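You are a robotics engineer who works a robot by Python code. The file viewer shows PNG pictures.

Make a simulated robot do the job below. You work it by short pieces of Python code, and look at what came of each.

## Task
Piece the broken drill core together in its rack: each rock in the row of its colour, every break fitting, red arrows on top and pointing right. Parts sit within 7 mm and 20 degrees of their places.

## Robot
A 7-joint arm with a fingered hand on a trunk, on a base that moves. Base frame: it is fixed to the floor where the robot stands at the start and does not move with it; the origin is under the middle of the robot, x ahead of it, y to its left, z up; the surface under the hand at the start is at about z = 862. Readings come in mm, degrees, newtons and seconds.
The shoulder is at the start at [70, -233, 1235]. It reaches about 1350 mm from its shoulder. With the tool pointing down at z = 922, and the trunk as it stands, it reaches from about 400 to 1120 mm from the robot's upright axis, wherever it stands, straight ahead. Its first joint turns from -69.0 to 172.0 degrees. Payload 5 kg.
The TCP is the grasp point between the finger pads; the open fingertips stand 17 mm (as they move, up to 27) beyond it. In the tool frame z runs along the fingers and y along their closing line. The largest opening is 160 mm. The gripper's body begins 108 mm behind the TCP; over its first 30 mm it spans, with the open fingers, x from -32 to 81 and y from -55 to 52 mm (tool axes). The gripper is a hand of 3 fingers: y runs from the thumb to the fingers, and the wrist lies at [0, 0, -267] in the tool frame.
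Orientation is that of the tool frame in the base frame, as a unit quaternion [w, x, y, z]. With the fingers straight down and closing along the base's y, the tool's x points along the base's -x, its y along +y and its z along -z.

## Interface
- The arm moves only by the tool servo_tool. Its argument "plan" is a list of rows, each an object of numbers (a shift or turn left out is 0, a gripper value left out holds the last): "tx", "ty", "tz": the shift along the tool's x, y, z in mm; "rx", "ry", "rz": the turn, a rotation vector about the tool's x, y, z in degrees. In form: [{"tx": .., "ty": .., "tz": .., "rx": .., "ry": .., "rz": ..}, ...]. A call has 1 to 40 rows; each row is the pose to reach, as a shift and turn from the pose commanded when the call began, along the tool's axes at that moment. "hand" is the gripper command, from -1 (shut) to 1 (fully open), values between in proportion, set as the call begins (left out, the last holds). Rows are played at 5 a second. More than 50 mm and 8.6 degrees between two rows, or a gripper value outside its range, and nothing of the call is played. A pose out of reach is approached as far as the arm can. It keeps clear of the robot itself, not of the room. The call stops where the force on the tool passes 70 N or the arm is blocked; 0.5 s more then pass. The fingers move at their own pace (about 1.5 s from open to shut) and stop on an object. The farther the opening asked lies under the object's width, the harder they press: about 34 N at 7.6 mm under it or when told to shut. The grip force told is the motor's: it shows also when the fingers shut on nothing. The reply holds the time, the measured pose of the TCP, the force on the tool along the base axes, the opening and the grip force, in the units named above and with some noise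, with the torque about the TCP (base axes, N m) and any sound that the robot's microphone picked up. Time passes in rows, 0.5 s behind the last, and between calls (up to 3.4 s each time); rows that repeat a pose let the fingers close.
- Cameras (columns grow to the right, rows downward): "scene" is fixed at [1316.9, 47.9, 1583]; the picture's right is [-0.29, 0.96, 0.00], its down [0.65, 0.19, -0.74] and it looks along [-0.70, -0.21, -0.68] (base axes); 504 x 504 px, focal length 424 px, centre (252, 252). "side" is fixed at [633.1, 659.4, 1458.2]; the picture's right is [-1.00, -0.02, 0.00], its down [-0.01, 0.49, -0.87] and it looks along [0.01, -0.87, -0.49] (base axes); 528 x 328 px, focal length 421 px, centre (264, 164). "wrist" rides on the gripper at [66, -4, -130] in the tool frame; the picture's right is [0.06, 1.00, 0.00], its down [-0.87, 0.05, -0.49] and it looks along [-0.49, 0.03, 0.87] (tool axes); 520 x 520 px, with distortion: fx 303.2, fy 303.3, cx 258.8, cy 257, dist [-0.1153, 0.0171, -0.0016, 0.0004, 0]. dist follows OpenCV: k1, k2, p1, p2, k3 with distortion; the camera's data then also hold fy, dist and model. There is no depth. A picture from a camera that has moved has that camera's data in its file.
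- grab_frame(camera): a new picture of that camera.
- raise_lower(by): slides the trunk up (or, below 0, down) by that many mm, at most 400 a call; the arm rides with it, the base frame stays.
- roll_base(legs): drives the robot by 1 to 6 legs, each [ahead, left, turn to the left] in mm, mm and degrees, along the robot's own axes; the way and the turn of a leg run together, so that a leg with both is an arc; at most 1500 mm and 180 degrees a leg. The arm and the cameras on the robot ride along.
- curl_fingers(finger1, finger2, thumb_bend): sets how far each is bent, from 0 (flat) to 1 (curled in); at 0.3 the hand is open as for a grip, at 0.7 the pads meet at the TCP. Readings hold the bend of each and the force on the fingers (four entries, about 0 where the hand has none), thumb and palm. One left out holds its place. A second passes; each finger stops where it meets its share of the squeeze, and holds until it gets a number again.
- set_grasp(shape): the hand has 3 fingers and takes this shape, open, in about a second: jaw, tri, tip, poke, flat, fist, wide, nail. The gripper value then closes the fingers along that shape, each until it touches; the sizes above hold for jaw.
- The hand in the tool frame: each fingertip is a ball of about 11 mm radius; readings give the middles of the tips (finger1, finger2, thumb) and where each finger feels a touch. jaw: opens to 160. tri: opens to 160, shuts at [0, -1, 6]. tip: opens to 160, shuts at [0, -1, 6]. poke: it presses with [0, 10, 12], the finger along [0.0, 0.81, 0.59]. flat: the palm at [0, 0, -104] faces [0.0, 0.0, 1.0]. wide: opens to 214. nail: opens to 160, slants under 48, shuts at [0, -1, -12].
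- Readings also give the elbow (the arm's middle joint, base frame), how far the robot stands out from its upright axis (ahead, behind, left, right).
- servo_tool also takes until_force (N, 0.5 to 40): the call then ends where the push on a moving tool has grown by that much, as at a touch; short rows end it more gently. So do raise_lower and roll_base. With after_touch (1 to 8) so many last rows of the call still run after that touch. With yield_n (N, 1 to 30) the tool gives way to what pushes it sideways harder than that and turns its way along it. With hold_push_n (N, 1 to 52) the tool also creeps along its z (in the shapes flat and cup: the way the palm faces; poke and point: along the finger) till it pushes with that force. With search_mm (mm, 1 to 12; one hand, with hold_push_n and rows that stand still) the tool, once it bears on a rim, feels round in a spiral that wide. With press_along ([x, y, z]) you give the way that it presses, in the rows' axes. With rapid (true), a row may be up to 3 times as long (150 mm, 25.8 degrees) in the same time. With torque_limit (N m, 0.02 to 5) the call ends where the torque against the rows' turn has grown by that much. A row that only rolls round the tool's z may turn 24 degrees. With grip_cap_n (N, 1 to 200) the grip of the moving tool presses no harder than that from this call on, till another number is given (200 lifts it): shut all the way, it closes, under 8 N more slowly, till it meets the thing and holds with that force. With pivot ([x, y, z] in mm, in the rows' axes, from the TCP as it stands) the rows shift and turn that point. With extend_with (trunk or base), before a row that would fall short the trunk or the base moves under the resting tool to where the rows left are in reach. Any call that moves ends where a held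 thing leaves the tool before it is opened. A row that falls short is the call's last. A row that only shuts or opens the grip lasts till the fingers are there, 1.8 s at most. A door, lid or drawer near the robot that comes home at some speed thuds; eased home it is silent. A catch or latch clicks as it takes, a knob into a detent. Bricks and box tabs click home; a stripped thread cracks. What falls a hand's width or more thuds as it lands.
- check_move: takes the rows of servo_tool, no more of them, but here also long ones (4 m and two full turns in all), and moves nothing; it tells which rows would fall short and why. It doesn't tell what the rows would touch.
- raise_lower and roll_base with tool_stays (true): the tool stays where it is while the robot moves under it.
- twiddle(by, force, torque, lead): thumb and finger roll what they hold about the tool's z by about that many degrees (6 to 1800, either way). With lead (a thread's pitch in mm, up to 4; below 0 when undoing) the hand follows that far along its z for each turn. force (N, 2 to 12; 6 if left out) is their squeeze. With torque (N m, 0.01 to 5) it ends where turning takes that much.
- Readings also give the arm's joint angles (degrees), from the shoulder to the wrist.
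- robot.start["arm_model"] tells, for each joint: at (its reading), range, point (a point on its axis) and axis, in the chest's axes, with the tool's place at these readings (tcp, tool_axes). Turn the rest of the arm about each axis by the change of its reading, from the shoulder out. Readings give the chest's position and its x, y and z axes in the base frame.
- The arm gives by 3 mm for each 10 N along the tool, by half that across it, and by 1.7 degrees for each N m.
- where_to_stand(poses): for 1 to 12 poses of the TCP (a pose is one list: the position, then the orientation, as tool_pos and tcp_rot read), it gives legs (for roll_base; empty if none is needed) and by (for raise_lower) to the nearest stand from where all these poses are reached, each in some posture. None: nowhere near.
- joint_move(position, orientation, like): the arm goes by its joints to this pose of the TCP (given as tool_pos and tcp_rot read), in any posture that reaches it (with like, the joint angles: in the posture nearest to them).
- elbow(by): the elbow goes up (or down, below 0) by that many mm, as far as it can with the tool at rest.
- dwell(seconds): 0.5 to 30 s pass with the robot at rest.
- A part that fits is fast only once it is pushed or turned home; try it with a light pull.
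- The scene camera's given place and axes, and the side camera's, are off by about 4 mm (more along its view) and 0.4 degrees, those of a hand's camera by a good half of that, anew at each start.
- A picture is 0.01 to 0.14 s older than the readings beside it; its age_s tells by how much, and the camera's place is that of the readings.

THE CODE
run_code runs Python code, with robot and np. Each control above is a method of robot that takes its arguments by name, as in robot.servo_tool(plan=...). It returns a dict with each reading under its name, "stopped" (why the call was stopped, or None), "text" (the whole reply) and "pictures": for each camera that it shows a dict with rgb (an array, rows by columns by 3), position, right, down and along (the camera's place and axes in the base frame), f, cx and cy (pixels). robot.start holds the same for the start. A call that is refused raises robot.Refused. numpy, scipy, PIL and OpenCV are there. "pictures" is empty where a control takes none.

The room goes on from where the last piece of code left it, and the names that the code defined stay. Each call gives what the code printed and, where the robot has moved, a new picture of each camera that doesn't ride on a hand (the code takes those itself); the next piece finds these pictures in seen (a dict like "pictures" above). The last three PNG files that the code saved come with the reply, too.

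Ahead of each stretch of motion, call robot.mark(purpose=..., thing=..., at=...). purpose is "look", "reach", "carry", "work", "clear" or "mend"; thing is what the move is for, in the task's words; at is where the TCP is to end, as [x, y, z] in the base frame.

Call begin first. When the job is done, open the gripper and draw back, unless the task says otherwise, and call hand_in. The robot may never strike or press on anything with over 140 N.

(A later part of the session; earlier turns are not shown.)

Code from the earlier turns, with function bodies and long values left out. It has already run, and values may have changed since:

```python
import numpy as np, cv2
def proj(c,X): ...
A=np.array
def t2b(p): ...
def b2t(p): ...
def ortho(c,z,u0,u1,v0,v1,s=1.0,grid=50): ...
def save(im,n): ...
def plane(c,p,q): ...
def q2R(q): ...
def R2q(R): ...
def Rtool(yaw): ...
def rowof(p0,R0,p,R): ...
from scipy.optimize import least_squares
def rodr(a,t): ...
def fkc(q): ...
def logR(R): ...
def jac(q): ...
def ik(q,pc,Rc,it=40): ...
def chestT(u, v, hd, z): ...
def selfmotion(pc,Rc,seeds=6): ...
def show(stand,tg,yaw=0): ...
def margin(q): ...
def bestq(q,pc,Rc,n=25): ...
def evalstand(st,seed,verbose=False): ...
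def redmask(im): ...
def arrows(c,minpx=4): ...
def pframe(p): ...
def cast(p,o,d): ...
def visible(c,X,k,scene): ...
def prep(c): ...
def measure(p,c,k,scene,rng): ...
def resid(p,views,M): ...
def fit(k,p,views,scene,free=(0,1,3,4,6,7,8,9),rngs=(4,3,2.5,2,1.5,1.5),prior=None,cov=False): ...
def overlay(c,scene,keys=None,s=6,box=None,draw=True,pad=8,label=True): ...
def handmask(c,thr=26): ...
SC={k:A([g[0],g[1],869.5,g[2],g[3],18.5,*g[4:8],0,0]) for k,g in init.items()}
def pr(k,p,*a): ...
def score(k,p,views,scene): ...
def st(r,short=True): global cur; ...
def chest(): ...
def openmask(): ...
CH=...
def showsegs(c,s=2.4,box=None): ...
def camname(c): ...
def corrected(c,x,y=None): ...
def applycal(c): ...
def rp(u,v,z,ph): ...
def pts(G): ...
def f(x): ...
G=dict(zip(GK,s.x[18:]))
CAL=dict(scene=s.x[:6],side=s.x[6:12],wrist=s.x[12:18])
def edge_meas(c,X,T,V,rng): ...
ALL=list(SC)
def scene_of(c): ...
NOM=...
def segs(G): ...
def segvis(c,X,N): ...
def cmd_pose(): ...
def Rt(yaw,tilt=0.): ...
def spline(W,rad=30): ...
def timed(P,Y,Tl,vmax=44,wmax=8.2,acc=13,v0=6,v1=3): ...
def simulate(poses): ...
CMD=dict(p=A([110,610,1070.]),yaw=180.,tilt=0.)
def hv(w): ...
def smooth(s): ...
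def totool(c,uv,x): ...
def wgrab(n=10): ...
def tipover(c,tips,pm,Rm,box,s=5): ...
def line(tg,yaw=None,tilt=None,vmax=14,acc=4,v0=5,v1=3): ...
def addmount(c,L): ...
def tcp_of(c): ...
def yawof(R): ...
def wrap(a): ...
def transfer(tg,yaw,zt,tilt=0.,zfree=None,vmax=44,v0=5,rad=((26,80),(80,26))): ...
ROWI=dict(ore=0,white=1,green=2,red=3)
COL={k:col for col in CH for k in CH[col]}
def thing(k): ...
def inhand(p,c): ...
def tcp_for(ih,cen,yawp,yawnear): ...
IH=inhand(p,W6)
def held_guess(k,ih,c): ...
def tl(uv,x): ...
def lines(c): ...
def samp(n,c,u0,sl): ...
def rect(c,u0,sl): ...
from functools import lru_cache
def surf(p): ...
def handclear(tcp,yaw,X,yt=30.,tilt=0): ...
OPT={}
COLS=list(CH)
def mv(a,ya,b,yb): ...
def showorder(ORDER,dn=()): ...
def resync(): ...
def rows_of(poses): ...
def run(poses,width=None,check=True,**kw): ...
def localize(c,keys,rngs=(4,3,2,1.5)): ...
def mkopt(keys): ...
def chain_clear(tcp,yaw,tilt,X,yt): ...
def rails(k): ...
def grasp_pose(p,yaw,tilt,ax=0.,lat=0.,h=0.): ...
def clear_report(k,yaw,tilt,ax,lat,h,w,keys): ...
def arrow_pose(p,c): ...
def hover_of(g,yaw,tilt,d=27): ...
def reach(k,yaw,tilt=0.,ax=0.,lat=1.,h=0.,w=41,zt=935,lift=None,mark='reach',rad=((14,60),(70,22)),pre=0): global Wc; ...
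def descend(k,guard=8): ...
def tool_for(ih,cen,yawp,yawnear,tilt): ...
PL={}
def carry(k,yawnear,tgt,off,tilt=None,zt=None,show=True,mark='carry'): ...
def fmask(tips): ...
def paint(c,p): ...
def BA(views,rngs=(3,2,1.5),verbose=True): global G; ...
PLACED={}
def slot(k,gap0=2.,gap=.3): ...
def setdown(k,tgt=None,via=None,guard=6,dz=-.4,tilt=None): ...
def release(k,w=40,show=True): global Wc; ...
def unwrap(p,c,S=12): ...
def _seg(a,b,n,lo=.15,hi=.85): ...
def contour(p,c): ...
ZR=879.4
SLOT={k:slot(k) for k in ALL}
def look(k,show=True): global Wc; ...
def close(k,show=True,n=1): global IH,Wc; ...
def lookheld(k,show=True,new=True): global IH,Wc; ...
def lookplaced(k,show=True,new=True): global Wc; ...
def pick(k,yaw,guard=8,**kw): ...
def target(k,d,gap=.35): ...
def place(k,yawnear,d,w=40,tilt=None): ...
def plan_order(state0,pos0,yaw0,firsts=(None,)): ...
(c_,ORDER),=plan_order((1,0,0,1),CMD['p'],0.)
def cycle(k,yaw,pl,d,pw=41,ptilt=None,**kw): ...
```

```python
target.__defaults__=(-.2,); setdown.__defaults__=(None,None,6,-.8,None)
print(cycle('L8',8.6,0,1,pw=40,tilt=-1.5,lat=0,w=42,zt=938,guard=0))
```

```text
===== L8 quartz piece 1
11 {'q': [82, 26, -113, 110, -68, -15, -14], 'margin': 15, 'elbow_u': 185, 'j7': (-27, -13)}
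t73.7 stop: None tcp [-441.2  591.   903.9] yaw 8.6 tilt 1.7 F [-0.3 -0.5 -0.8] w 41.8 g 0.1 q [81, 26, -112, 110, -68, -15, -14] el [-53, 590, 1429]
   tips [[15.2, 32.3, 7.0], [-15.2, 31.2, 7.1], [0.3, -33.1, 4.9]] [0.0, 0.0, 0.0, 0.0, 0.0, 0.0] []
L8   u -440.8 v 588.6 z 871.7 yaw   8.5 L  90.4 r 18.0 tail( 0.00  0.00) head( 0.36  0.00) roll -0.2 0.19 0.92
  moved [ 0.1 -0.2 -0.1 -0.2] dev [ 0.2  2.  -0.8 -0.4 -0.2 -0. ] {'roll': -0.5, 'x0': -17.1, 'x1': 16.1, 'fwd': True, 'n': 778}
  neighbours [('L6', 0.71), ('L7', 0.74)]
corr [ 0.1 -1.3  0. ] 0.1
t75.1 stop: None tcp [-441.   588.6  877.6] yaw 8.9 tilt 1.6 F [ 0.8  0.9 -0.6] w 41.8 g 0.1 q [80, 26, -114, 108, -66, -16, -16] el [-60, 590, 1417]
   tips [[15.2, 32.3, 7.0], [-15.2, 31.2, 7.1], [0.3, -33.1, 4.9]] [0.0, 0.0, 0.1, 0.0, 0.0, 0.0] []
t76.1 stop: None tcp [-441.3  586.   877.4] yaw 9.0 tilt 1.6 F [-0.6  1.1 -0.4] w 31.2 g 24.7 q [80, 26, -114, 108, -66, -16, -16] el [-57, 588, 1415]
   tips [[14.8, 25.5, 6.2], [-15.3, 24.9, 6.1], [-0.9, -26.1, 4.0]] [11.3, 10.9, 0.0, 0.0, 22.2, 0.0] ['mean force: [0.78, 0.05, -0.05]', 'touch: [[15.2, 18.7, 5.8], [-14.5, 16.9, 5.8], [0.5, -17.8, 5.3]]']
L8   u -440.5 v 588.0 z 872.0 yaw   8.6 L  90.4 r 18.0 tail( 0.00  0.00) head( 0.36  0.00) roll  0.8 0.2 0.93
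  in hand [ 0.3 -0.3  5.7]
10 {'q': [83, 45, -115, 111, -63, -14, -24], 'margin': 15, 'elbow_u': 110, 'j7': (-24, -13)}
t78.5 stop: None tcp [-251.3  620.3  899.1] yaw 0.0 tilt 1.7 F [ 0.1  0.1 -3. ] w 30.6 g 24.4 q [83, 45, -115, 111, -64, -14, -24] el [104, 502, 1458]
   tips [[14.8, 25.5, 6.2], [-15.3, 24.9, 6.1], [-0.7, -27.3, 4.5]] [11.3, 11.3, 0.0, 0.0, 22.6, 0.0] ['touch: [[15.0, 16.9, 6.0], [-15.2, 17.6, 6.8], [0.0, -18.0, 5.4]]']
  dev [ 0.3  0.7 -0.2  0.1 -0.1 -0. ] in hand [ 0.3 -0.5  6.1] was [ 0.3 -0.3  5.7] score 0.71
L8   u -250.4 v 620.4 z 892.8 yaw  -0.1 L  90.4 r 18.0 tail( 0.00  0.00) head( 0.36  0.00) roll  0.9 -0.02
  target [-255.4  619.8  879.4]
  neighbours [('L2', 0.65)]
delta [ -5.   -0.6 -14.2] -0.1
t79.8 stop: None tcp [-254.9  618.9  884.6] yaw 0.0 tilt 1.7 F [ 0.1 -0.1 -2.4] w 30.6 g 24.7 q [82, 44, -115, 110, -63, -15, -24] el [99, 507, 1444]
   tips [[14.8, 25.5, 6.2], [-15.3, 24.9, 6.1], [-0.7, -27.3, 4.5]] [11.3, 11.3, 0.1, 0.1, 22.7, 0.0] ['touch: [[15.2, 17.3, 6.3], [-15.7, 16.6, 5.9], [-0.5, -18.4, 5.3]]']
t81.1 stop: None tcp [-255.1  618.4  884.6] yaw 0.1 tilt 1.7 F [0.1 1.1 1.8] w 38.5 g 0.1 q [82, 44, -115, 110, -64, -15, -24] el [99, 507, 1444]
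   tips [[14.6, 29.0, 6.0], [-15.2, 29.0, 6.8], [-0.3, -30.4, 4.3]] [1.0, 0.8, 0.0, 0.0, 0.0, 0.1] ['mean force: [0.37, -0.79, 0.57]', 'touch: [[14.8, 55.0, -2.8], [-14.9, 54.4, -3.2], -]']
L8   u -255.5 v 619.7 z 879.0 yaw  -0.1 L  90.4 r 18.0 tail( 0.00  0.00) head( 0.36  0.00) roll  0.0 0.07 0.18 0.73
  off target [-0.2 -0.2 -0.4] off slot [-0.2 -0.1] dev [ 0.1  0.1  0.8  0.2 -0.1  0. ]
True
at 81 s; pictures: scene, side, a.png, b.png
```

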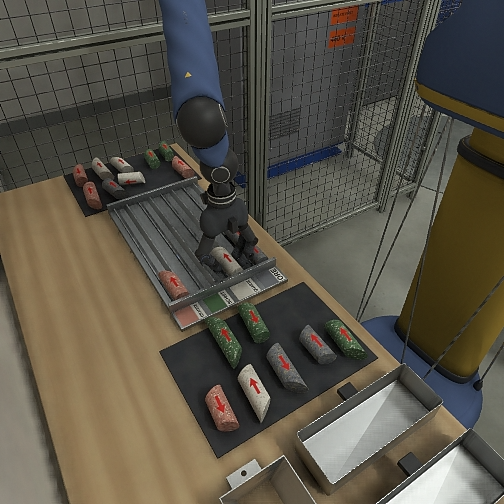

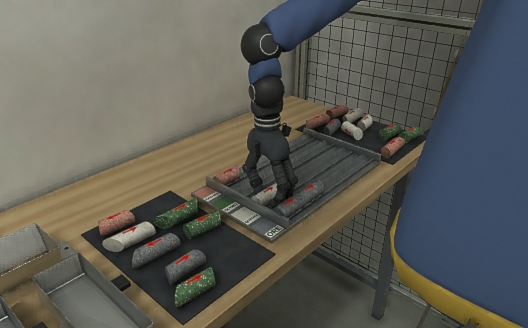

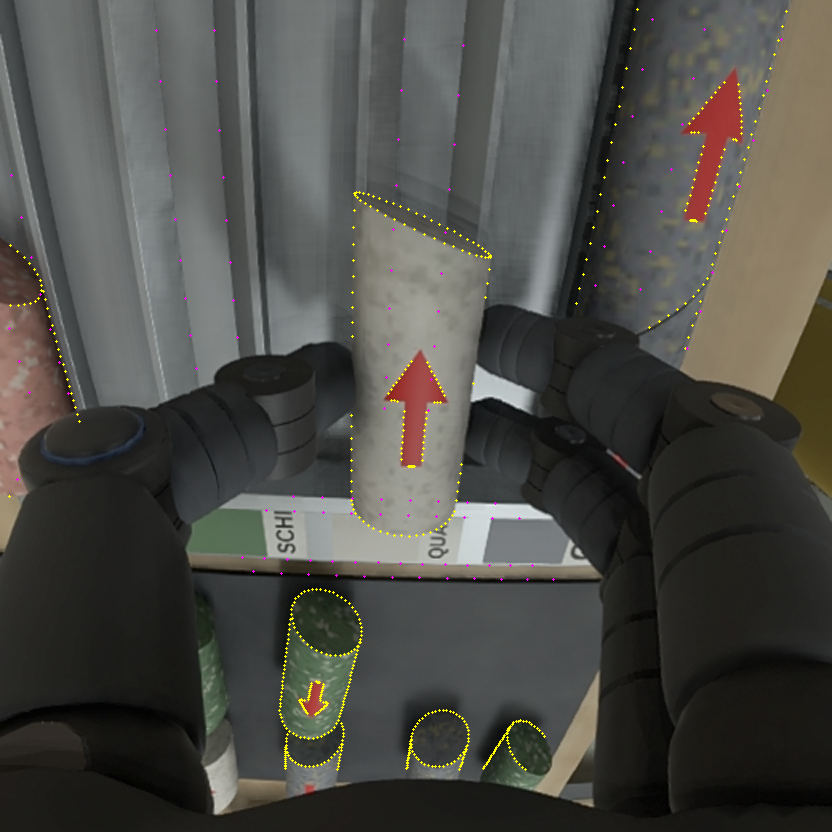

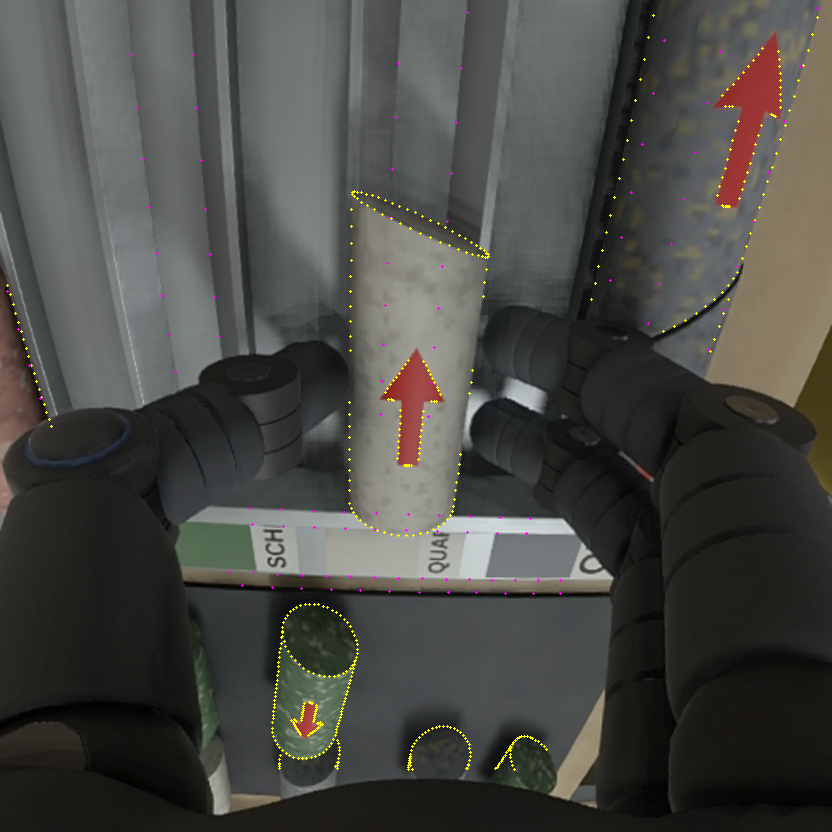

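```python
print(cycle('L6',-8.9,-180,-1,pw=41,tilt=0,lat=0.3,w=42,zt=938,guard=0))
```

```text
===== L6 schist piece 5
10 {'q': [81, 27, -110, 103, -68, -13, -3], 'margin': 15, 'elbow_u': 107, 'j7': (-23, -2)}
t83.5 stop: None tcp [-434.2  657.9  903.3] yaw -8.6 tilt 0.2 F [0.2 0.3 0. ] w 41.9 g 0.1 q [82, 27, -111, 103, -68, -13, -3] el [-52, 592, 1435]
   tips [[15.5, 31.5, 6.4], [-15.7, 31.3, 5.8], [0.1, -32.9, 5.4]] [0.1, 0.0, 0.1, 0.0, 0.1, 0.1] []
L6   u -434.3 v 658.8 z 871.7 yaw 171.1 L  85.5 r 18.0 tail( 0.36  0.00) head( 0.00  0.00) roll -0.8 0.2 0.72
  moved [ 0.4  0.1  0.  -0.8] dev [ 0.3  0.5 -1.  -0.1 -0.1  0.1] {'roll': 0.2, 'x0': -17.5, 'x1': 16.1, 'fwd': True, 'n': 786}
  neighbours [('L4', 0.57)]
corr [-1.1  0.5 -0.3] -0.3
t85.0 stop: None tcp [-435.8  657.   877.6] yaw -9.1 tilt 0.2 F [-0.5 -0.7  0.5] w 41.9 g 0.0 q [80, 26, -111, 101, -66, -14, -4] el [-54, 587, 1415]
   tips [[15.5, 31.5, 6.4], [-15.7, 31.3, 5.8], [0.1, -32.9, 5.4]] [0.0, 0.0, 0.0, 0.1, 0.1, 0.0] []
t85.9 stop: None tcp [-435.   657.4  877.1] yaw -9.1 tilt 0.2 F [ 0.4 -0.3 -0.6] w 31.7 g 25.0 q [80, 26, -111, 101, -66, -14, -5] el [-54, 587, 1415]
   tips [[15.6, 25.2, 5.5], [-14.9, 24.7, 6.0], [0.0, -26.7, 4.0]] [10.6, 10.9, 0.1, 0.0, 21.8, 0.1] ['mean force: [0.15, -0.22, 0.18]', 'touch: [[14.5, 17.2, 5.2], [-14.6, 18.3, 6.0], [-0.4, -18.2, 4.1]]']
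L6   u -434.5 v 658.4 z 871.7 yaw 171.1 L  85.5 r 18.0 tail( 0.36  0.00) head( 0.00  0.00) roll -1.7 0.2 0.76
  in hand [ 0.8 -0.3  5.5]
27 {'q': [73, 66, -100, 92, -65, -7, 118], 'margin': 14, 'elbow_u': 242, 'j7': (-4, 118)}
t91.8 stop: None tcp [ 67.7 687.9 898. ] yaw 180.0 tilt 0.3 F [ 0.1 -0.7 -2.4] w 31.3 g 25.4 q [74, 66, -100, 93, -66, -8, 118] el [243, 342, 1443]
   tips [[15.6, 25.2, 5.5], [-14.9, 24.7, 6.0], [0.0, -26.7, 4.0]] [10.7, 11.0, 0.0, 0.0, 21.8, 0.1] ['touch: [[15.0, 18.1, 6.2], [-15.3, 17.8, 5.7], [0.0, -18.3, 4.1]]']
  dev [-0.1  0.6  0.1 -0.   0.  -0. ] in hand [ 0.8 -0.2  5.7] was [ 0.8 -0.3  5.5] score 0.67
L6   u   67.0 v 689.0 z 893.5 yaw   0.1 L  85.5 r 18.0 tail( 0.36  0.00) head( 0.00  0.00) roll -1.9 0.28
  target [ 70.9 688.4 879.4]
  neighbours []
delta [  3.8  -0.5 -14.9] -0.3
t93.3 stop: None tcp [ 70.  688.7 885.8] yaw 179.5 tilt 0.2 F [-0.7 -0.5 -0.8] w 31.2 g 25.0 q [73, 66, -100, 91, -64, -8, 118] el [237, 344, 1440]
   tips [[15.6, 25.2, 5.5], [-14.9, 24.7, 6.0], [0.0, -26.7, 4.0]] [10.8, 11.2, 0.0, 0.1, 22.7, 0.1] ['touch: [[14.7, 18.6, 5.5], [-15.1, 18.3, 6.0], [0.0, -18.4, 4.3]]']
t94.6 stop: None tcp [ 71.7 689.5 883.2] yaw 179.5 tilt 0.3 F [-0.1 -0.5  0.3] w 40.6 g 0.0 q [73, 66, -100, 91, -64, -8, 118] el [238, 343, 1438]
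   tips [[15.1, 29.6, 6.3], [-14.9, 31.5, 6.1], [0.1, -31.8, 4.5]] [0.0, 0.0, 0.1, 0.1, 0.1, 0.1] ['mean force: [-0.09, 0.69, 0.77]']
L6   u   70.2 v 688.9 z 879.2 yaw  -0.3 L  85.5 r 18.0 tail( 0.36  0.00) head( 0.00  0.00) roll -0.3 0.02 0.28 0.67
  off target [-0.6  0.4 -0.2] off slot [1.6 0.4] dev [ 0.7 -0.1  0.9  0.  -0.  -0. ]
True
at 95 s; pictures: scene, side, a.png, b.png
```

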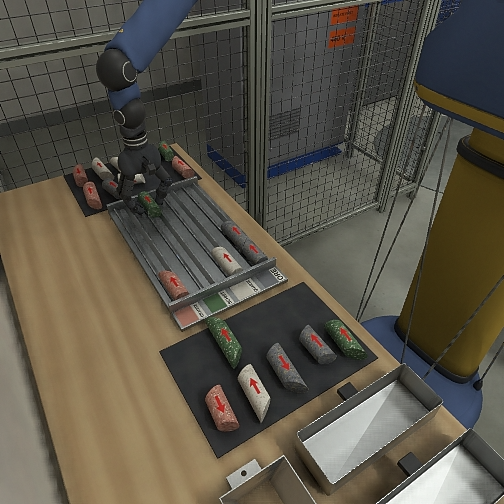

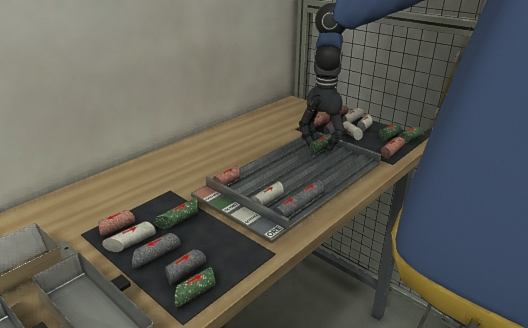

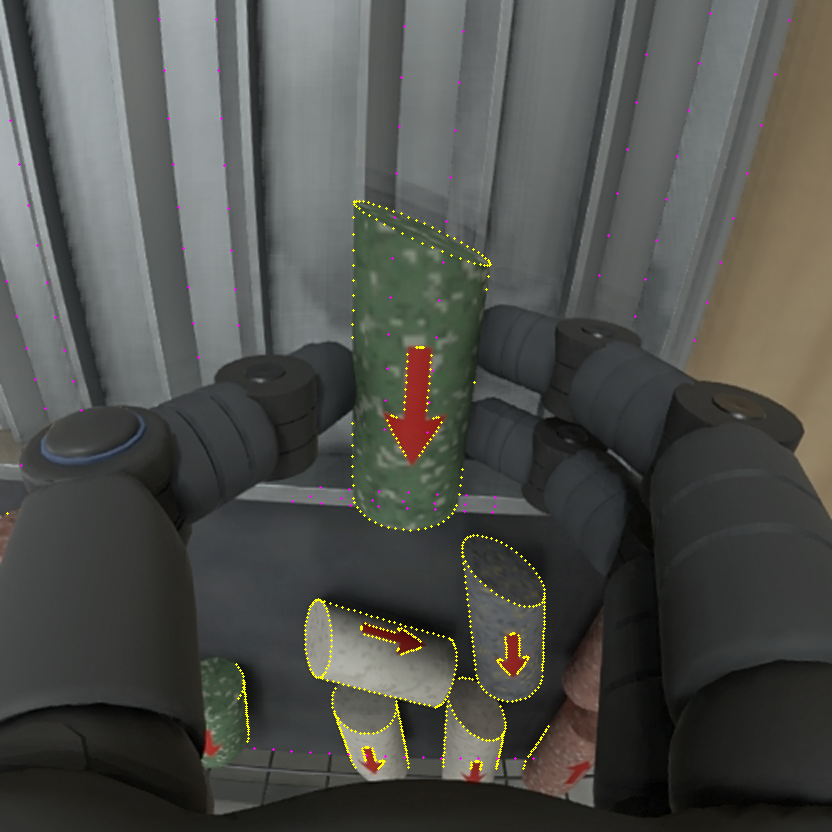

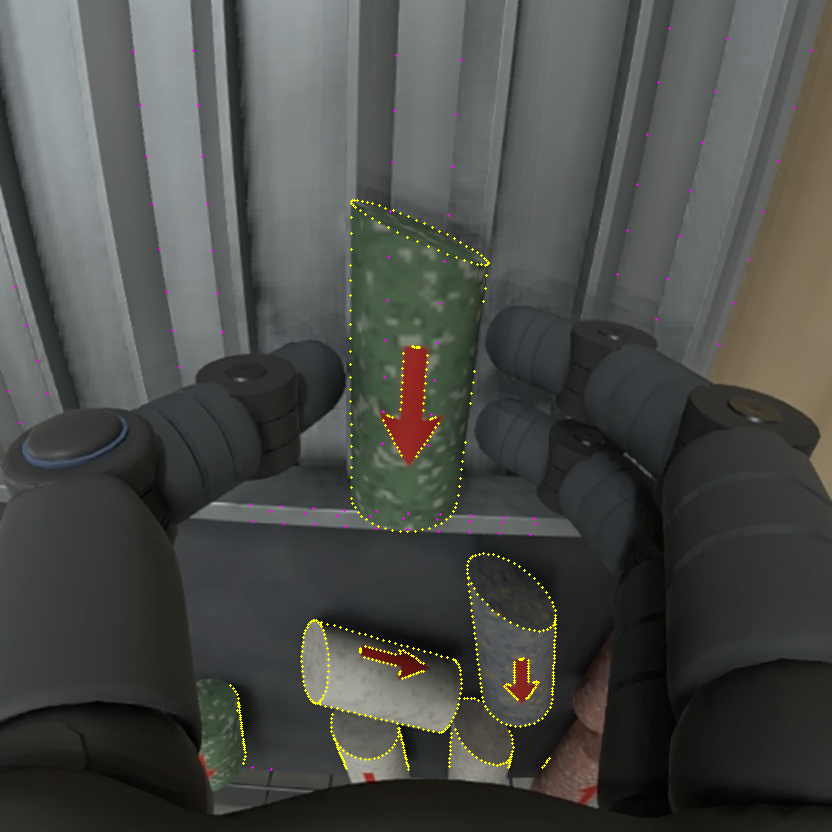

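```python
print(cycle('R1',-186.8,-180,1,pw=41,tilt=0,lat=1,w=41,zt=938,guard=0))
```

```text
===== R1 granite piece 2
10 {'q': [76, 57, -100, 59, -67, 4, 103], 'margin': 15, 'elbow_u': 248, 'j7': (103, 119)}
t97.7 stop: None tcp [210.2 812.  906.6] yaw 173.4 tilt 0.2 F [-0.2 -0.1 -0.9] w 41.2 g 0.0 q [75, 58, -99, 60, -67, 3, 103] el [191, 414, 1435]
   tips [[15.0, 31.3, 6.3], [-14.9, 31.5, 6.1], [0.1, -31.8, 4.5]] [0.0, 0.0, 0.1, 0.0, 0.0, 0.0] []
R1   u  211.6 v 810.8 z 871.7 yaw  -6.8 L  95.0 r 18.0 tail( 0.84  0.00) head(-0.36  0.00) roll  0.2 0.2 0.86
  moved [-0.2 -0.1  0.   0.2] dev [-0.   0.1 -0.2 -0.  -0.2  0.1] {'roll': 0.0, 'x0': -17.7, 'x1': 16.8, 'fwd': True, 'n': 874}
  neighbours [('R3', 0.73)]
corr [ 0.8 -0.8 -1.2] -0.3
t99.0 stop: None tcp [212.5 810.1 877. ] yaw 172.9 tilt 0.5 F [-0.1  0.2  0. ] w 41.2 g 0.0 q [74, 56, -101, 58, -65, 5, 103] el [184, 422, 1423]
   tips [[15.0, 31.3, 6.3], [-14.9, 31.5, 6.1], [0.1, -31.8, 4.5]] [0.0, 0.0, 0.0, 0.0, 0.0, 0.1] []
t100.1 stop: None tcp [212.5 810.1 876.7] yaw 172.9 tilt 0.4 F [-0.3  0.4 -0.2] w 31.6 g 24.8 q [74, 56, -101, 58, -65, 5, 103] el [184, 422, 1423]
   tips [[14.6, 26.2, 6.6], [-15.1, 26.5, 5.2], [-0.5, -26.4, 4.7]] [10.3, 11.0, 0.0, 0.1, 21.4, 0.0] ['mean force: [-0.17, 0.29, -0.29]', 'touch: [[13.8, 18.8, 6.6], [-14.9, 17.7, 5.9], [0.1, -17.2, 4.0]]']
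R1   u  211.4 v 810.9 z 872.1 yaw  -6.9 L  95.0 r 18.0 tail( 0.84  0.00) head(-0.36  0.00) roll -0.5 0.2 0.83
  in hand [ 1.1 -0.   4.2]
14 {'q': [74, 47, -98, 91, -71, -11, 136], 'margin': 11, 'elbow_u': 207, 'j7': (103, 137)}
t103.4 stop: None tcp [-168.7  758.8  900.7] yaw 179.7 tilt 0.1 F [-0.8 -0.4 -2.4] w 31.5 g 25.0 q [74, 47, -97, 92, -71, -12, 136] el [122, 477, 1404]
   tips [[14.6, 26.2, 6.6], [-14.9, 25.0, 5.9], [-0.5, -26.4, 4.7]] [10.3, 11.2, 0.0, 0.0, 21.6, 0.0] ['touch: [[15.2, 18.2, 5.7], [-15.5, 18.0, 6.5], [-0.4, -17.1, 3.6]]']
  dev [-1.1 -0.3 -0.2  0.  -0.1  0. ] in hand [1.  0.  4.8] was [ 1.1 -0.   4.2] score 0.70
R1   u -169.6 v 760.5 z 894.9 yaw  -0.4 L  95.0 r 18.0 tail( 0.84  0.00) head(-0.36  0.00) roll -0.2 0.56
  target [-172.3  759.5  879.4]
  neighbours [('L10', 0.89)]
delta [ -2.7  -1.  -16.3] 0.2
t104.7 stop: None tcp [-169.   759.4  884.6] yaw 179.7 tilt 0.1 F [1.6 1.8 1.2] w 31.4 g 25.3 q [73, 47, -98, 91, -70, -12, 136] el [116, 481, 1398]
   tips [[14.6, 26.2, 6.6], [-14.5, 26.2, 5.5], [-0.5, -26.4, 4.7]] [11.4, 14.0, 0.0, 0.0, 21.3, 0.1] ['touch: [[14.8, 18.3, 5.4], [-14.7, 18.4, 7.7], [0.4, -17.4, 4.2]]']
t106.8 stop: None tcp [-168.7  759.6  884.8] yaw 179.7 tilt 0.2 F [1.1 0.1 0. ] w 40.9 g 0.1 q [73, 47, -98, 91, -70, -12, 136] el [116, 481, 1398]
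   tips [[15.0, 30.4, 6.1], [-15.1, 30.1, 5.8], [-0.4, -32.2, 4.4]] [0.1, 0.0, 0.1, 0.0, 0.0, 0.0] ['mean force: [0.07, -0.47, -0.03]']
R1   u -170.3 v 759.4 z 879.9 yaw  -0.4 L  95.0 r 18.0 tail( 0.84  0.00) head(-0.36  0.00) roll  0.0 0.48 0.24 0.75
  off target [ 2.  -0.1  0.5] off slot [ 1.6 -0.1] dev [ 0.  -0.3 -0.1 -0.1  0.  -0. ]
True
at 107 s; pictures: scene, side, a.png, b.png
```

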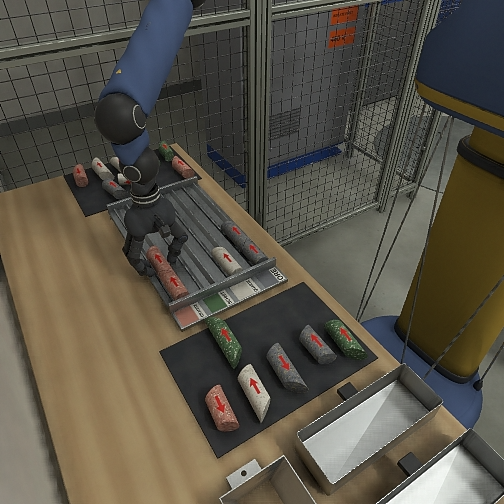

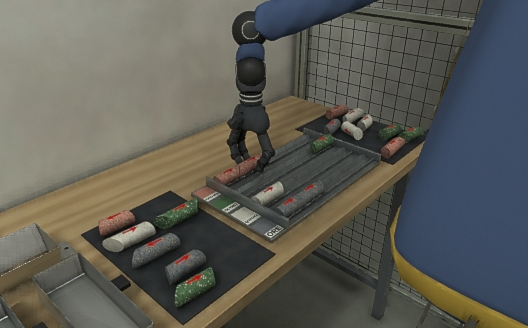

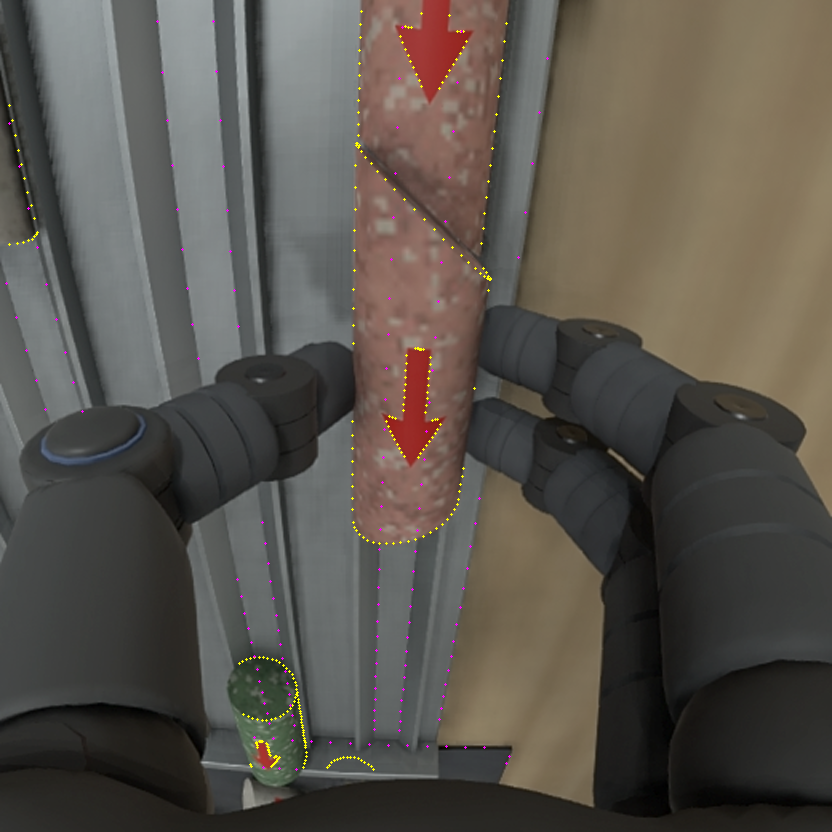

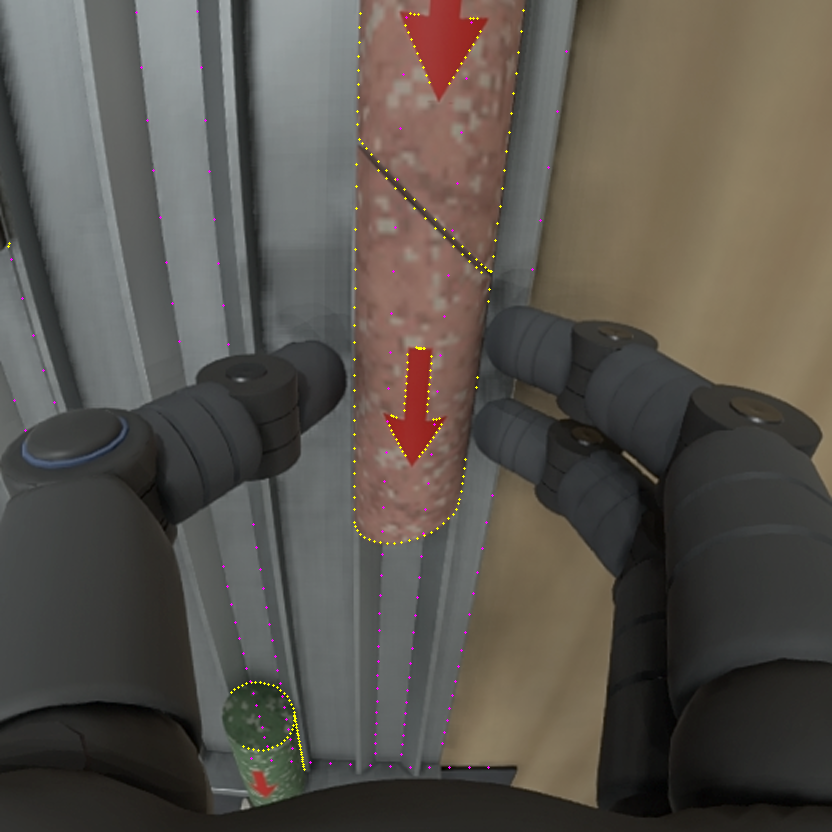

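```python
def target(k,d,gap=-.7):
    col=COL[k]; i=CH[col].index(k); s=slot(k); prev=(CH[col][:i] if d>0 else CH[col][:i:-1]); v0=G['vc']+(ROWI[col]-1.5)*70
    if prev:
        tight=SC[prev[0]][0]+d*(NOM[prev[0]]/2+sum(NOM[j]+.3 for j in prev[1:])+NOM[k]/2)
        touch=SC[prev[-1]][0]+d*(NOM[prev[-1]]+NOM[k])/2
        s[0]=(min(tight,touch) if d>0 else max(tight,touch))+d*gap; free=abs(touch-s[0])
    else: free=0
    s[1]=b2t(rp(s[0],v0,ZR,G['phi']))[1]; return s,free
def setdown(k,tgt=None,via=None,guard=9,dz=-.8,tilt=None):
    tgt=PL[k]['tgt'] if tgt is None else A(tgt,float); p=SC[k]; tilt=CMD['tilt'] if tilt is None else tilt
    dy=wrap(G['phi']-p[3]); yaw=CMD['yaw']+dy
    shift=b2t((Rt(yaw,tilt)-Rt(CMD['yaw'],CMD['tilt']))@IH[0])
    tg=CMD['p']+(tgt+[0,0,dz]-p[:3])-shift; print('delta',(tg-CMD['p']).round(1),round(dy,1))
    sg=np.sign(p[0]-tgt[0]); ax=PL[k].get('free',0)+1.5
    W=[CMD['p'],tg+[sg*ax,0,4],tg+[0,0,2.2],tg] if via is None else [CMD['p']]+[tg+A(v) for v in via]+[tg]
    P=spline(W,1.2); s=smooth(np.linalg.norm(P-P[0],axis=1)/np.linalg.norm(W[1]-P[0]))
    poses=timed(P,CMD['yaw']+dy*s,CMD['tilt']+(tilt-CMD['tilt'])*s,vmax=5,acc=1.1,v0=4,v1=1.2)
    return run(poses,until_force=guard)
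def place(k,yawnear,d,w=40,tilt=None):
    tgt,free=target(k,d)
    if not carry(k,yawnear,tgt,[(5.5+free)*d,0,14],tilt=tilt): print('NOT AS EXPECTED'); return False
    PL[k]['free']=free; r=setdown(k)
    if r['stopped'] or r['ft_force'][2]>6 or np.hypot(*r['ft_force'][:2])>7: print('SETDOWN RESISTED'); lookheld(k); return False
    release(k,w); rowcheck(k); return True
def rowcheck(k):
    col=COL[k]
    for j in CH[col]:
        if j in PLACED and j!=k and abs(CH[col].index(j)-CH[col].index(k))==1:
            p,e=fit(j,SC[j],[Wc],SC,free=(0,1),rngs=(4,3,2,1.5)); s_=score(j,p,[Wc],SC)
            if s_>.4 and np.linalg.norm(p[:2]-SC[j][:2])<4: print('  nb',j,'moved',(p-SC[j])[:2].round(1),round(s_,2)); SC[j]=p
    e=[b2t(rp(G['uL'],SLOT[k][1],ZR,G['phi']))[0]]; 
    for j in CH[col]: e+=[SC[j][0]-NOM[j]/2,SC[j][0]+NOM[j]/2] if j in PLACED else [np.nan]*2
    e.append(b2t(rp(G['uR'],SLOT[k][1],ZR,G['phi']))[0]); print('  gaps',col,np.diff(e)[::2].round(1))
rest=[k for k in ALL if k not in PLACED]
print(clear_report('L9',-6.8,6,4,1.3,0,39.5,rest))
print(cycle('L9',-6.8,0,-1,pw=41,tilt=6,ax=4,lat=1.3,w=39.5,zt=940,guard=8))
```

```text
own f3.7 t0.1  nb f61.3 t0.9  mat 4.1
===== L9 schist piece 4
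27 {'q': [79, 11, -112, 113, -74, -25, 21], 'margin': 7, 'elbow_u': 125, 'j7': (21, 137)}
t113.2 stop: None tcp [-568.1  520.8  903.1] yaw -6.8 tilt 6.2 F [0.2 0.5 0. ] w 38.8 g 0.1 q [83, 9, -119, 113, -67, -23, 22] el [-219, 629, 1446]
   tips [[15.1, 30.2, 6.7], [-15.1, 30.1, 5.8], [-0.4, -33.2, 4.7]] [0.1, 0.1, 0.0, 0.1, 0.0, 0.1] []
L9   u -569.7 v 526.1 z 871.7 yaw  -6.5 L  79.6 r 18.0 tail( 0.84  0.00) head( 0.36  0.00) roll  0.4 0.27 0.65
  moved [-0.1 -0.3  0.3  0.4] dev [ 0.7 -0.1  0.8 -0.1 -0.   0. ] {'roll': -0.5, 'x0': -17.2, 'x1': 16.4, 'fwd': True, 'n': 778}
  neighbours [('L7', 0.84)]
corr [1.8 1.1 1.1] 0.4
t115.2 stop: None tcp [-564.4  524.6  878.1] yaw -6.4 tilt 6.0 F [-0.4 -0.3 -0.5] w 38.6 g 0.0 q [82, 9, -120, 111, -65, -24, 20] el [-218, 627, 1428]
   tips [[15.1, 30.2, 6.7], [-15.1, 30.1, 5.8], [0.3, -31.5, 5.7]] [0.0, 0.0, 0.1, 0.0, 0.7, 0.0] ['touch: [-, -, [-1.3, -43.0, 7.8]]']
t116.3 stop: None tcp [-564.   524.7  877.3] yaw -6.6 tilt 6.0 F [-0.1  0.2 -0.1] w 31.7 g 24.8 q [82, 9, -120, 111, -65, -24, 20] el [-217, 626, 1432]
   tips [[15.1, 26.1, 5.7], [-15.4, 26.2, 5.9], [1.2, -25.7, 4.0]] [11.3, 10.9, 0.1, 0.1, 22.0, 0.0] ['mean force: [-0.12, 0.19, 0.32]', 'touch: [[15.0, 18.5, 6.3], [-14.3, 18.1, 7.3], [0.1, -17.3, 3.7]]']
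L9   u -569.3 v 525.9 z 872.2 yaw  -6.4 L  79.6 r 18.0 tail( 0.84  0.00) head( 0.36  0.00) roll  2.3 0.28 0.69
  in hand [-4.8  0.2  5.3]
19 {'q': [93, 60, -130, 102, -48, -9, -49], 'margin': 17, 'elbow_u': 213, 'j7': (-49, 21)}
t121.2 stop: None tcp [-14.6 687.7 897.9] yaw -0.2 tilt 6.0 F [ 0.1  1.1 -3.2] w 31.5 g 25.4 q [88, 62, -121, 102, -53, -12, -50] el [219, 385, 1496]
   tips [[15.1, 26.1, 5.7], [-15.4, 26.2, 5.9], [1.2, -25.7, 4.0]] [11.3, 10.7, 0.0, 0.1, 22.1, 0.1] ['touch: [[15.1, 17.9, 7.3], [-15.1, 18.2, 6.7], [-0.1, -17.9, 4.6]]']
  dev [-1.  -0.3 -0.6  0.   0.1 -0.1] in hand [-5.2  0.1  5.9] was [-4.8  0.2  5.3] score 0.79
L9   u  -20.2 v 689.5 z 892.3 yaw  -0.4 L  79.6 r 18.0 tail( 0.84  0.00) head( 0.36  0.00) roll  2.2 -0.67
  target [-11.6 688.8 879.4]
  neighbours [('L6', 0.84)]
delta [  8.6  -0.7 -13.7] 0.2
t122.7 stop: None tcp [ -5.2 687.  886.9] yaw -0.2 tilt 6.0 F [ 0.1 -0.2 -0.6] w 31.5 g 25.3 q [87, 62, -122, 101, -52, -12, -51] el [220, 378, 1490]
   tips [[15.1, 26.1, 5.7], [-15.4, 26.2, 5.9], [1.2, -25.7, 4.0]] [12.2, 12.2, 0.0, 0.0, 22.3, 0.0] ['touch: [[14.6, 17.9, 6.8], [-14.8, 17.4, 7.7], [-0.2, -18.0, 4.1]]']
t124.0 stop: None tcp [ -5.6 688.7 886.5] yaw -0.2 tilt 6.0 F [ 0.   0.  -0.3] w 40.2 g 0.1 q [87, 62, -122, 101, -52, -12, -51] el [220, 378, 1490]
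   tips [[15.0, 30.4, 5.5], [-15.6, 30.8, 5.5], [-0.3, -31.6, 5.1]] [0.1, 0.0, 0.0, 0.0, 0.0, 0.0] ['mean force: [-0.12, 0.33, 0.16]']
L9   u  -12.4 v 690.0 z 879.2 yaw  -0.1 L  79.6 r 18.0 tail( 0.84  0.00) head( 0.36  0.00) roll -0.7 0.09 0.22 0.86
  off target [-0.8  1.2 -0.2] off slot [1.8 1.2] dev [-2.5  1.8  1.1 -0.  -0.7 -0.3]
  nb L6 moved [ 0. -0.] 0.85
  gaps green [nan nan nan nan 0.2 3.1]
True
at 124 s; pictures: scene, side, a.png, b.png
```

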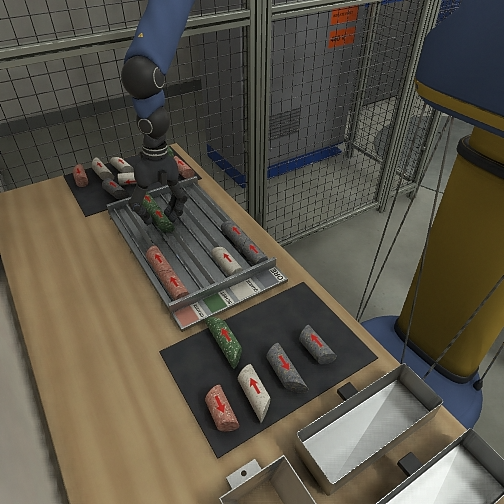

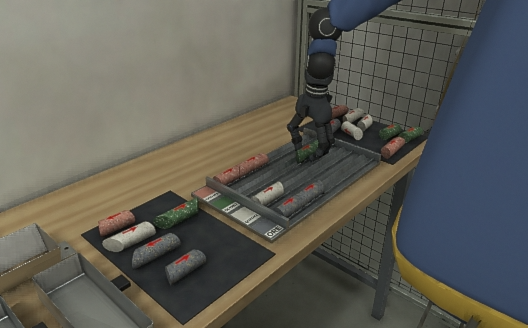

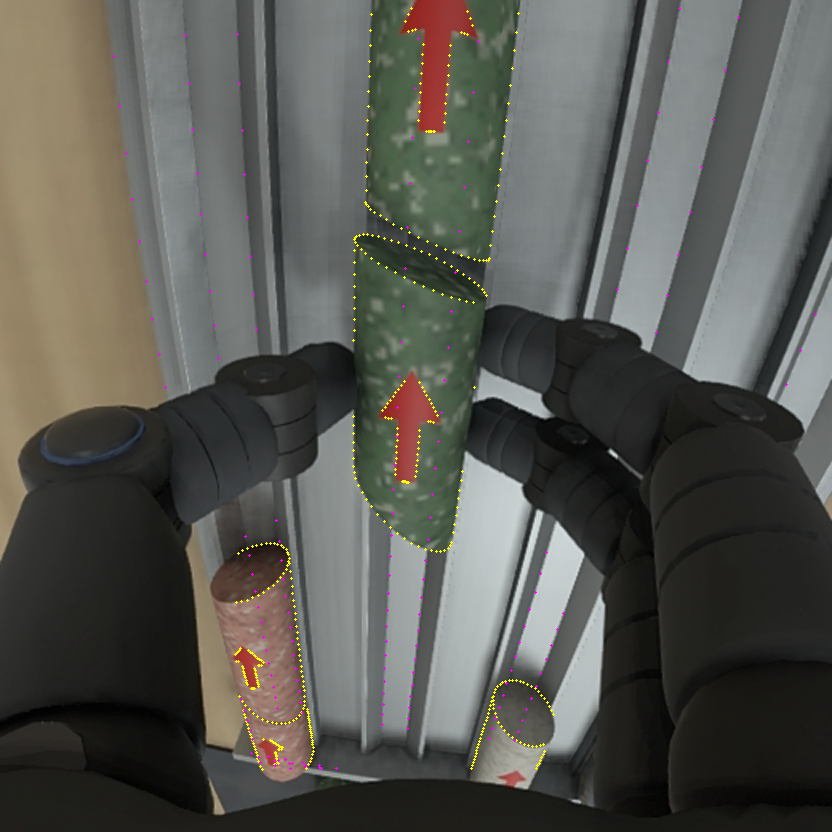

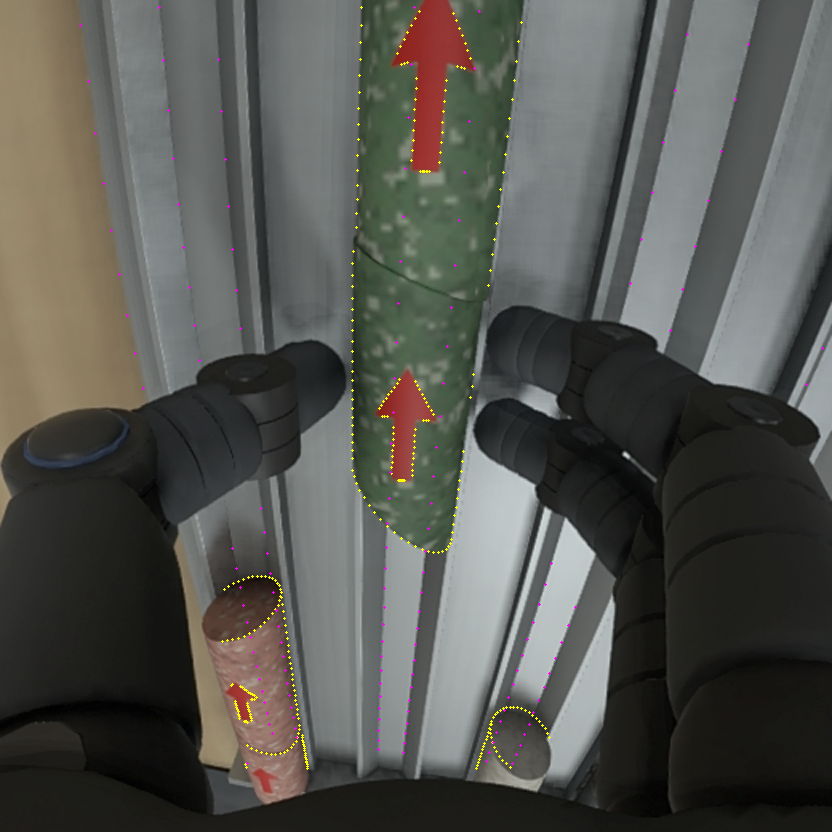

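```python
def localize(c,keys,rngs=(4,3,2,1.5)):
    c['inst']={k:k for k in keys}; x=np.zeros(6); sg=A([.7,.7,.7,.08,.08,.08])
    for rg in rngs:
        c['dev']=x.copy(); applycal(c); X,T,N=segs(G); Ms=[]
        V=visible(c,X,None,{})&~(np.isin(N,['bR','aL'])); d=X-c['position']; t=np.linalg.norm(d,axis=1); d=d/t[:,None]
        for p in SC.values():
            pp=p.copy(); pp[5]+=4; pp[4]+=8; V&=~(cast(pp,c['position'],d)[0]<t+15)
        cb=b2t(c['position']); Xt=b2t(X); V&=~((N=='gr')&(np.abs(Xt[:,1]-cb[1])>0.7*(cb[2]-Xt[:,2])))
        for uw in (G['uL']-4,G['uR']+4):
            s=(uw-cb[0])/(Xt[:,0]-cb[0]); zz=cb[2]+s*(Xt[:,2]-cb[2]); V&=~((s>0)&(s<1)&(zz<G['zw']+8)&~np.char.startswith(N,'w'))
        m=edge_meas(c,X,T,V,rg)
        if m is not None: Ms.append((X[m[0]],m,1))
        for k in keys:
            if np.linalg.norm(t2b(SC[k][:3])[:2]-c['position'][:2])>330: continue
            m=measure(SC[k],c,k,SC,rg)
            if m is not None: Ms.append((contour(SC[k],c)[0][m[0]],m,.35))
        fs=max(.5,rg/3)
        def f(x):
            cc=corrected(c,CAL['wrist'],x); r=np.concatenate([((proj(cc,X)-m[1])*m[2]).sum(1)*m[3]*w for X,m,w in Ms])
            return np.r_[np.sign(r)*fs*np.sqrt(np.log1p((r/fs)**2)),x/sg*.6]
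        x=least_squares(f,x+1e-3,x_scale=sg).x
    c['dev']=x; applycal(c); return x
def lookplaced(k,show=True,new=True):
    global Wc
    if new: Wc=wgrab(); addmount(Wc,cur)
    p=SC[k].copy(); p[:3]=PL[k]['tgt']; p[3]=G['phi']; p[11]=0; SC[k]=p
    dev=localize(Wc,[j for j in ALL if j!=k and not (j in PLACED and COL[j]==COL[k])])
    p,e=fit(k,p,[Wc],SC,free=(0,1,2,3,10,11),rngs=(6,4,3,2,1.5,1.5))
    SC[k]=p; PLACED[k]=Wc; pr(k,p,p[11],e,score(k,p,[Wc],SC)); print('  off target',(p[:3]-PL[k]['tgt']).round(1),'off slot',(p[:2]-SLOT[k][:2]).round(1),'dev',dev.round(1))
def rowcheck(k):
    col=COL[k]
    for j in CH[col]:
        if j in PLACED and j!=k and abs(CH[col].index(j)-CH[col].index(k))==1:
            p,e=fit(j,SC[j],[Wc],SC,free=(0,1,2),rngs=(6,4,3,2,1.5)); s_=score(j,p,[Wc],SC)
            if s_>.4 and np.linalg.norm(p[:3]-SC[j][:3])<4: print('  nb',j,'moved',(p-SC[j])[:3].round(1),round(s_,2)); SC[j]=p
    e=[b2t(rp(G['uL'],SLOT[k][1],ZR,G['phi']))[0]]; 
    for j in CH[col]: e+=[SC[j][0]-NOM[j]/2,SC[j][0]+NOM[j]/2] if j in PLACED else [np.nan]*2
    e.append(b2t(rp(G['uR'],SLOT[k][1],ZR,G['phi']))[0]); print('  gaps',col,np.diff(e)[::2].round(1)); save(showsegs(Wc,1.6),'b.png')
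lookplaced('L9',new=False); rowcheck('L9')
print(cycle('L4',-3,0,-1,pw=41,tilt=0,ax=0,lat=.3,w=42,zt=940,guard=0))
```

```text
L9   u  -10.3 v 689.4 z 879.3 yaw  -0.2 L  79.6 r 18.0 tail( 0.84  0.00) head( 0.36  0.00) roll  0.1 0.19 0.22 0.86
  off target [ 1.3  0.6 -0.1] off slot [3.9 0.6] dev [ 0.  -0.1 -0.   0.   0.  -0. ]
  nb L6 moved [ 2.1 -0.9  0.4] 0.83
  gaps green [nan nan nan nan 0.2 1. ]
===== L4 schist piece 3
15 {'q': [84, 23, -113, 93, -65, -7, -15], 'margin': 18, 'elbow_u': 234, 'j7': (-52, -14)}
t127.3 stop: None tcp [-442.8  730.5  903.9] yaw -3.0 tilt 0.2 F [-0.4 -1.3  0. ] w 41.9 g 0.0 q [84, 23, -113, 93, -65, -8, -15] el [-82, 605, 1454]
   tips [[14.5, 31.0, 5.4], [-15.9, 30.9, 7.6], [-0.8, -33.7, 5.5]] [0.0, 0.0, 0.0, 0.0, 0.0, 0.1] []
L4   u -441.7 v 730.9 z 871.7 yaw  -3.0 L 100.3 r 18.0 tail(-0.84  0.00) head( 0.84  0.00) roll  0.5 0.22 0.72
  moved [ 0.2 -0.   0.   0.5] dev [ 0.9 -1.1 -0.8 -0.  -0.  -0.1] {'roll': -0.3, 'x0': -17.1, 'x1': 16.4, 'fwd': True, 'n': 790}
  neighbours []
corr [ 0.4 -0.3 -0.2] -0.0
t128.6 stop: None tcp [-443.2  730.2  878.2] yaw -3.0 tilt 0.2 F [0.4 0.3 0.3] w 41.9 g 0.0 q [82, 23, -114, 91, -63, -8, -16] el [-85, 600, 1434]
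   tips [[14.5, 31.0, 5.4], [-15.9, 30.9, 7.6], [-0.8, -33.7, 5.5]] [0.0, 0.0, 0.0, 0.0, 0.1, 0.0] []
t129.9 stop: None tcp [-443.3  730.3  878.1] yaw -3.0 tilt 0.2 F [-0.5 -1.1  0. ] w 32.4 g 25.0 q [82, 23, -114, 91, -63, -8, -16] el [-85, 600, 1434]
   tips [[15.8, 25.2, 6.0], [-15.3, 25.2, 5.2], [0.1, -26.2, 4.0]] [10.9, 10.9, 0.0, 0.0, 21.4, 0.0] ['mean force: [-0.2, 0.2, 0.14]', 'touch: [[14.9, 18.9, 6.2], [-15.7, 18.4, 5.7], [0.6, -17.9, 4.4]]']
L4   u -441.6 v 730.7 z 871.7 yaw  -3.0 L 100.3 r 18.0 tail(-0.84  0.00) head( 0.84  0.00) roll  0.7 0.21 0.74
  in hand [ 0.7 -0.3  5.3]
13 {'q': [87, 53, -120, 101, -58, -8, -41], 'margin': 18, 'elbow_u': 171, 'j7': (-41, -15)}
t132.9 stop: None tcp [-107.   688.9  901.2] yaw -0.4 tilt 0.2 F [-0.  -0.7 -2.6] w 32.4 g 24.8 q [86, 53, -119, 101, -59, -9, -41] el [164, 452, 1489]
   tips [[15.8, 25.2, 6.0], [-15.3, 25.2, 5.2], [0.1, -26.2, 4.0]] [10.7, 10.7, 0.0, 0.0, 21.4, 0.0] ['touch: [[15.2, 18.1, 5.9], [-14.8, 18.7, 5.9], [-0.2, -18.2, 3.9]]']
  dev [ 0.7  0.3  1.6 -0.2 -0.  -0. ] in hand [ 0.6 -0.2  5.9] was [ 0.7 -0.3  5.3] score 0.74
L4   u -106.3 v 689.5 z 893.8 yaw  -0.5 L 100.3 r 18.0 tail(-0.84  0.00) head( 0.84  0.00) roll  0.6 -0.4
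  target [-99.6 689.2 879.4]
  neighbours [('R1', 0.36), ('L9', 0.51)]
delta [  6.7  -0.4 -15.2] 0.2
t134.3 stop: None tcp [-101.9  689.2  885.8] yaw 0.1 tilt 0.2 F [-1.1 -1.3  1.6] w 32.4 g 25.1 q [85, 53, -119, 100, -58, -9, -42] el [163, 449, 1482]
   tips [[14.6, 26.0, 5.8], [-14.9, 25.2, 6.4], [0.1, -26.2, 4.0]] [11.4, 11.3, 0.0, 0.0, 21.4, 0.1] ['touch: [[14.7, 18.1, 6.1], [-15.5, 18.1, 5.8], [0.1, -18.3, 4.5]]']
t135.6 stop: None tcp [-101.5  689.3  885.3] yaw 0.1 tilt 0.2 F [-0.3  0.4 -0.9] w 41.8 g 0.0 q [85, 53, -119, 100, -58, -9, -42] el [163, 449, 1482]
   tips [[15.0, 30.5, 6.0], [-15.0, 31.3, 6.2], [-0.2, -32.4, 3.8]] [0.1, 0.0, 0.0, 0.1, 0.0, 0.0] ['mean force: [-0.17, 0.49, 0.21]']
L4   u  -98.4 v 689.3 z 881.5 yaw   0.1 L 100.3 r 18.0 tail(-0.84  0.00) head( 0.84  0.00) roll  0.5 -1.67 0.29 0.76
  off target [1.2 0.1 2.1] off slot [6.1 0.1] dev [ 0.8 -0.2 -0.5 -0.1 -0.  -0. ]
  nb L9 moved [1.1 0.1 1. ] 0.84
  gaps green [ nan  nan  nan -0.8 -0.9  1. ]
True
at 136 s; pictures: scene, side, a.png, b.png
```

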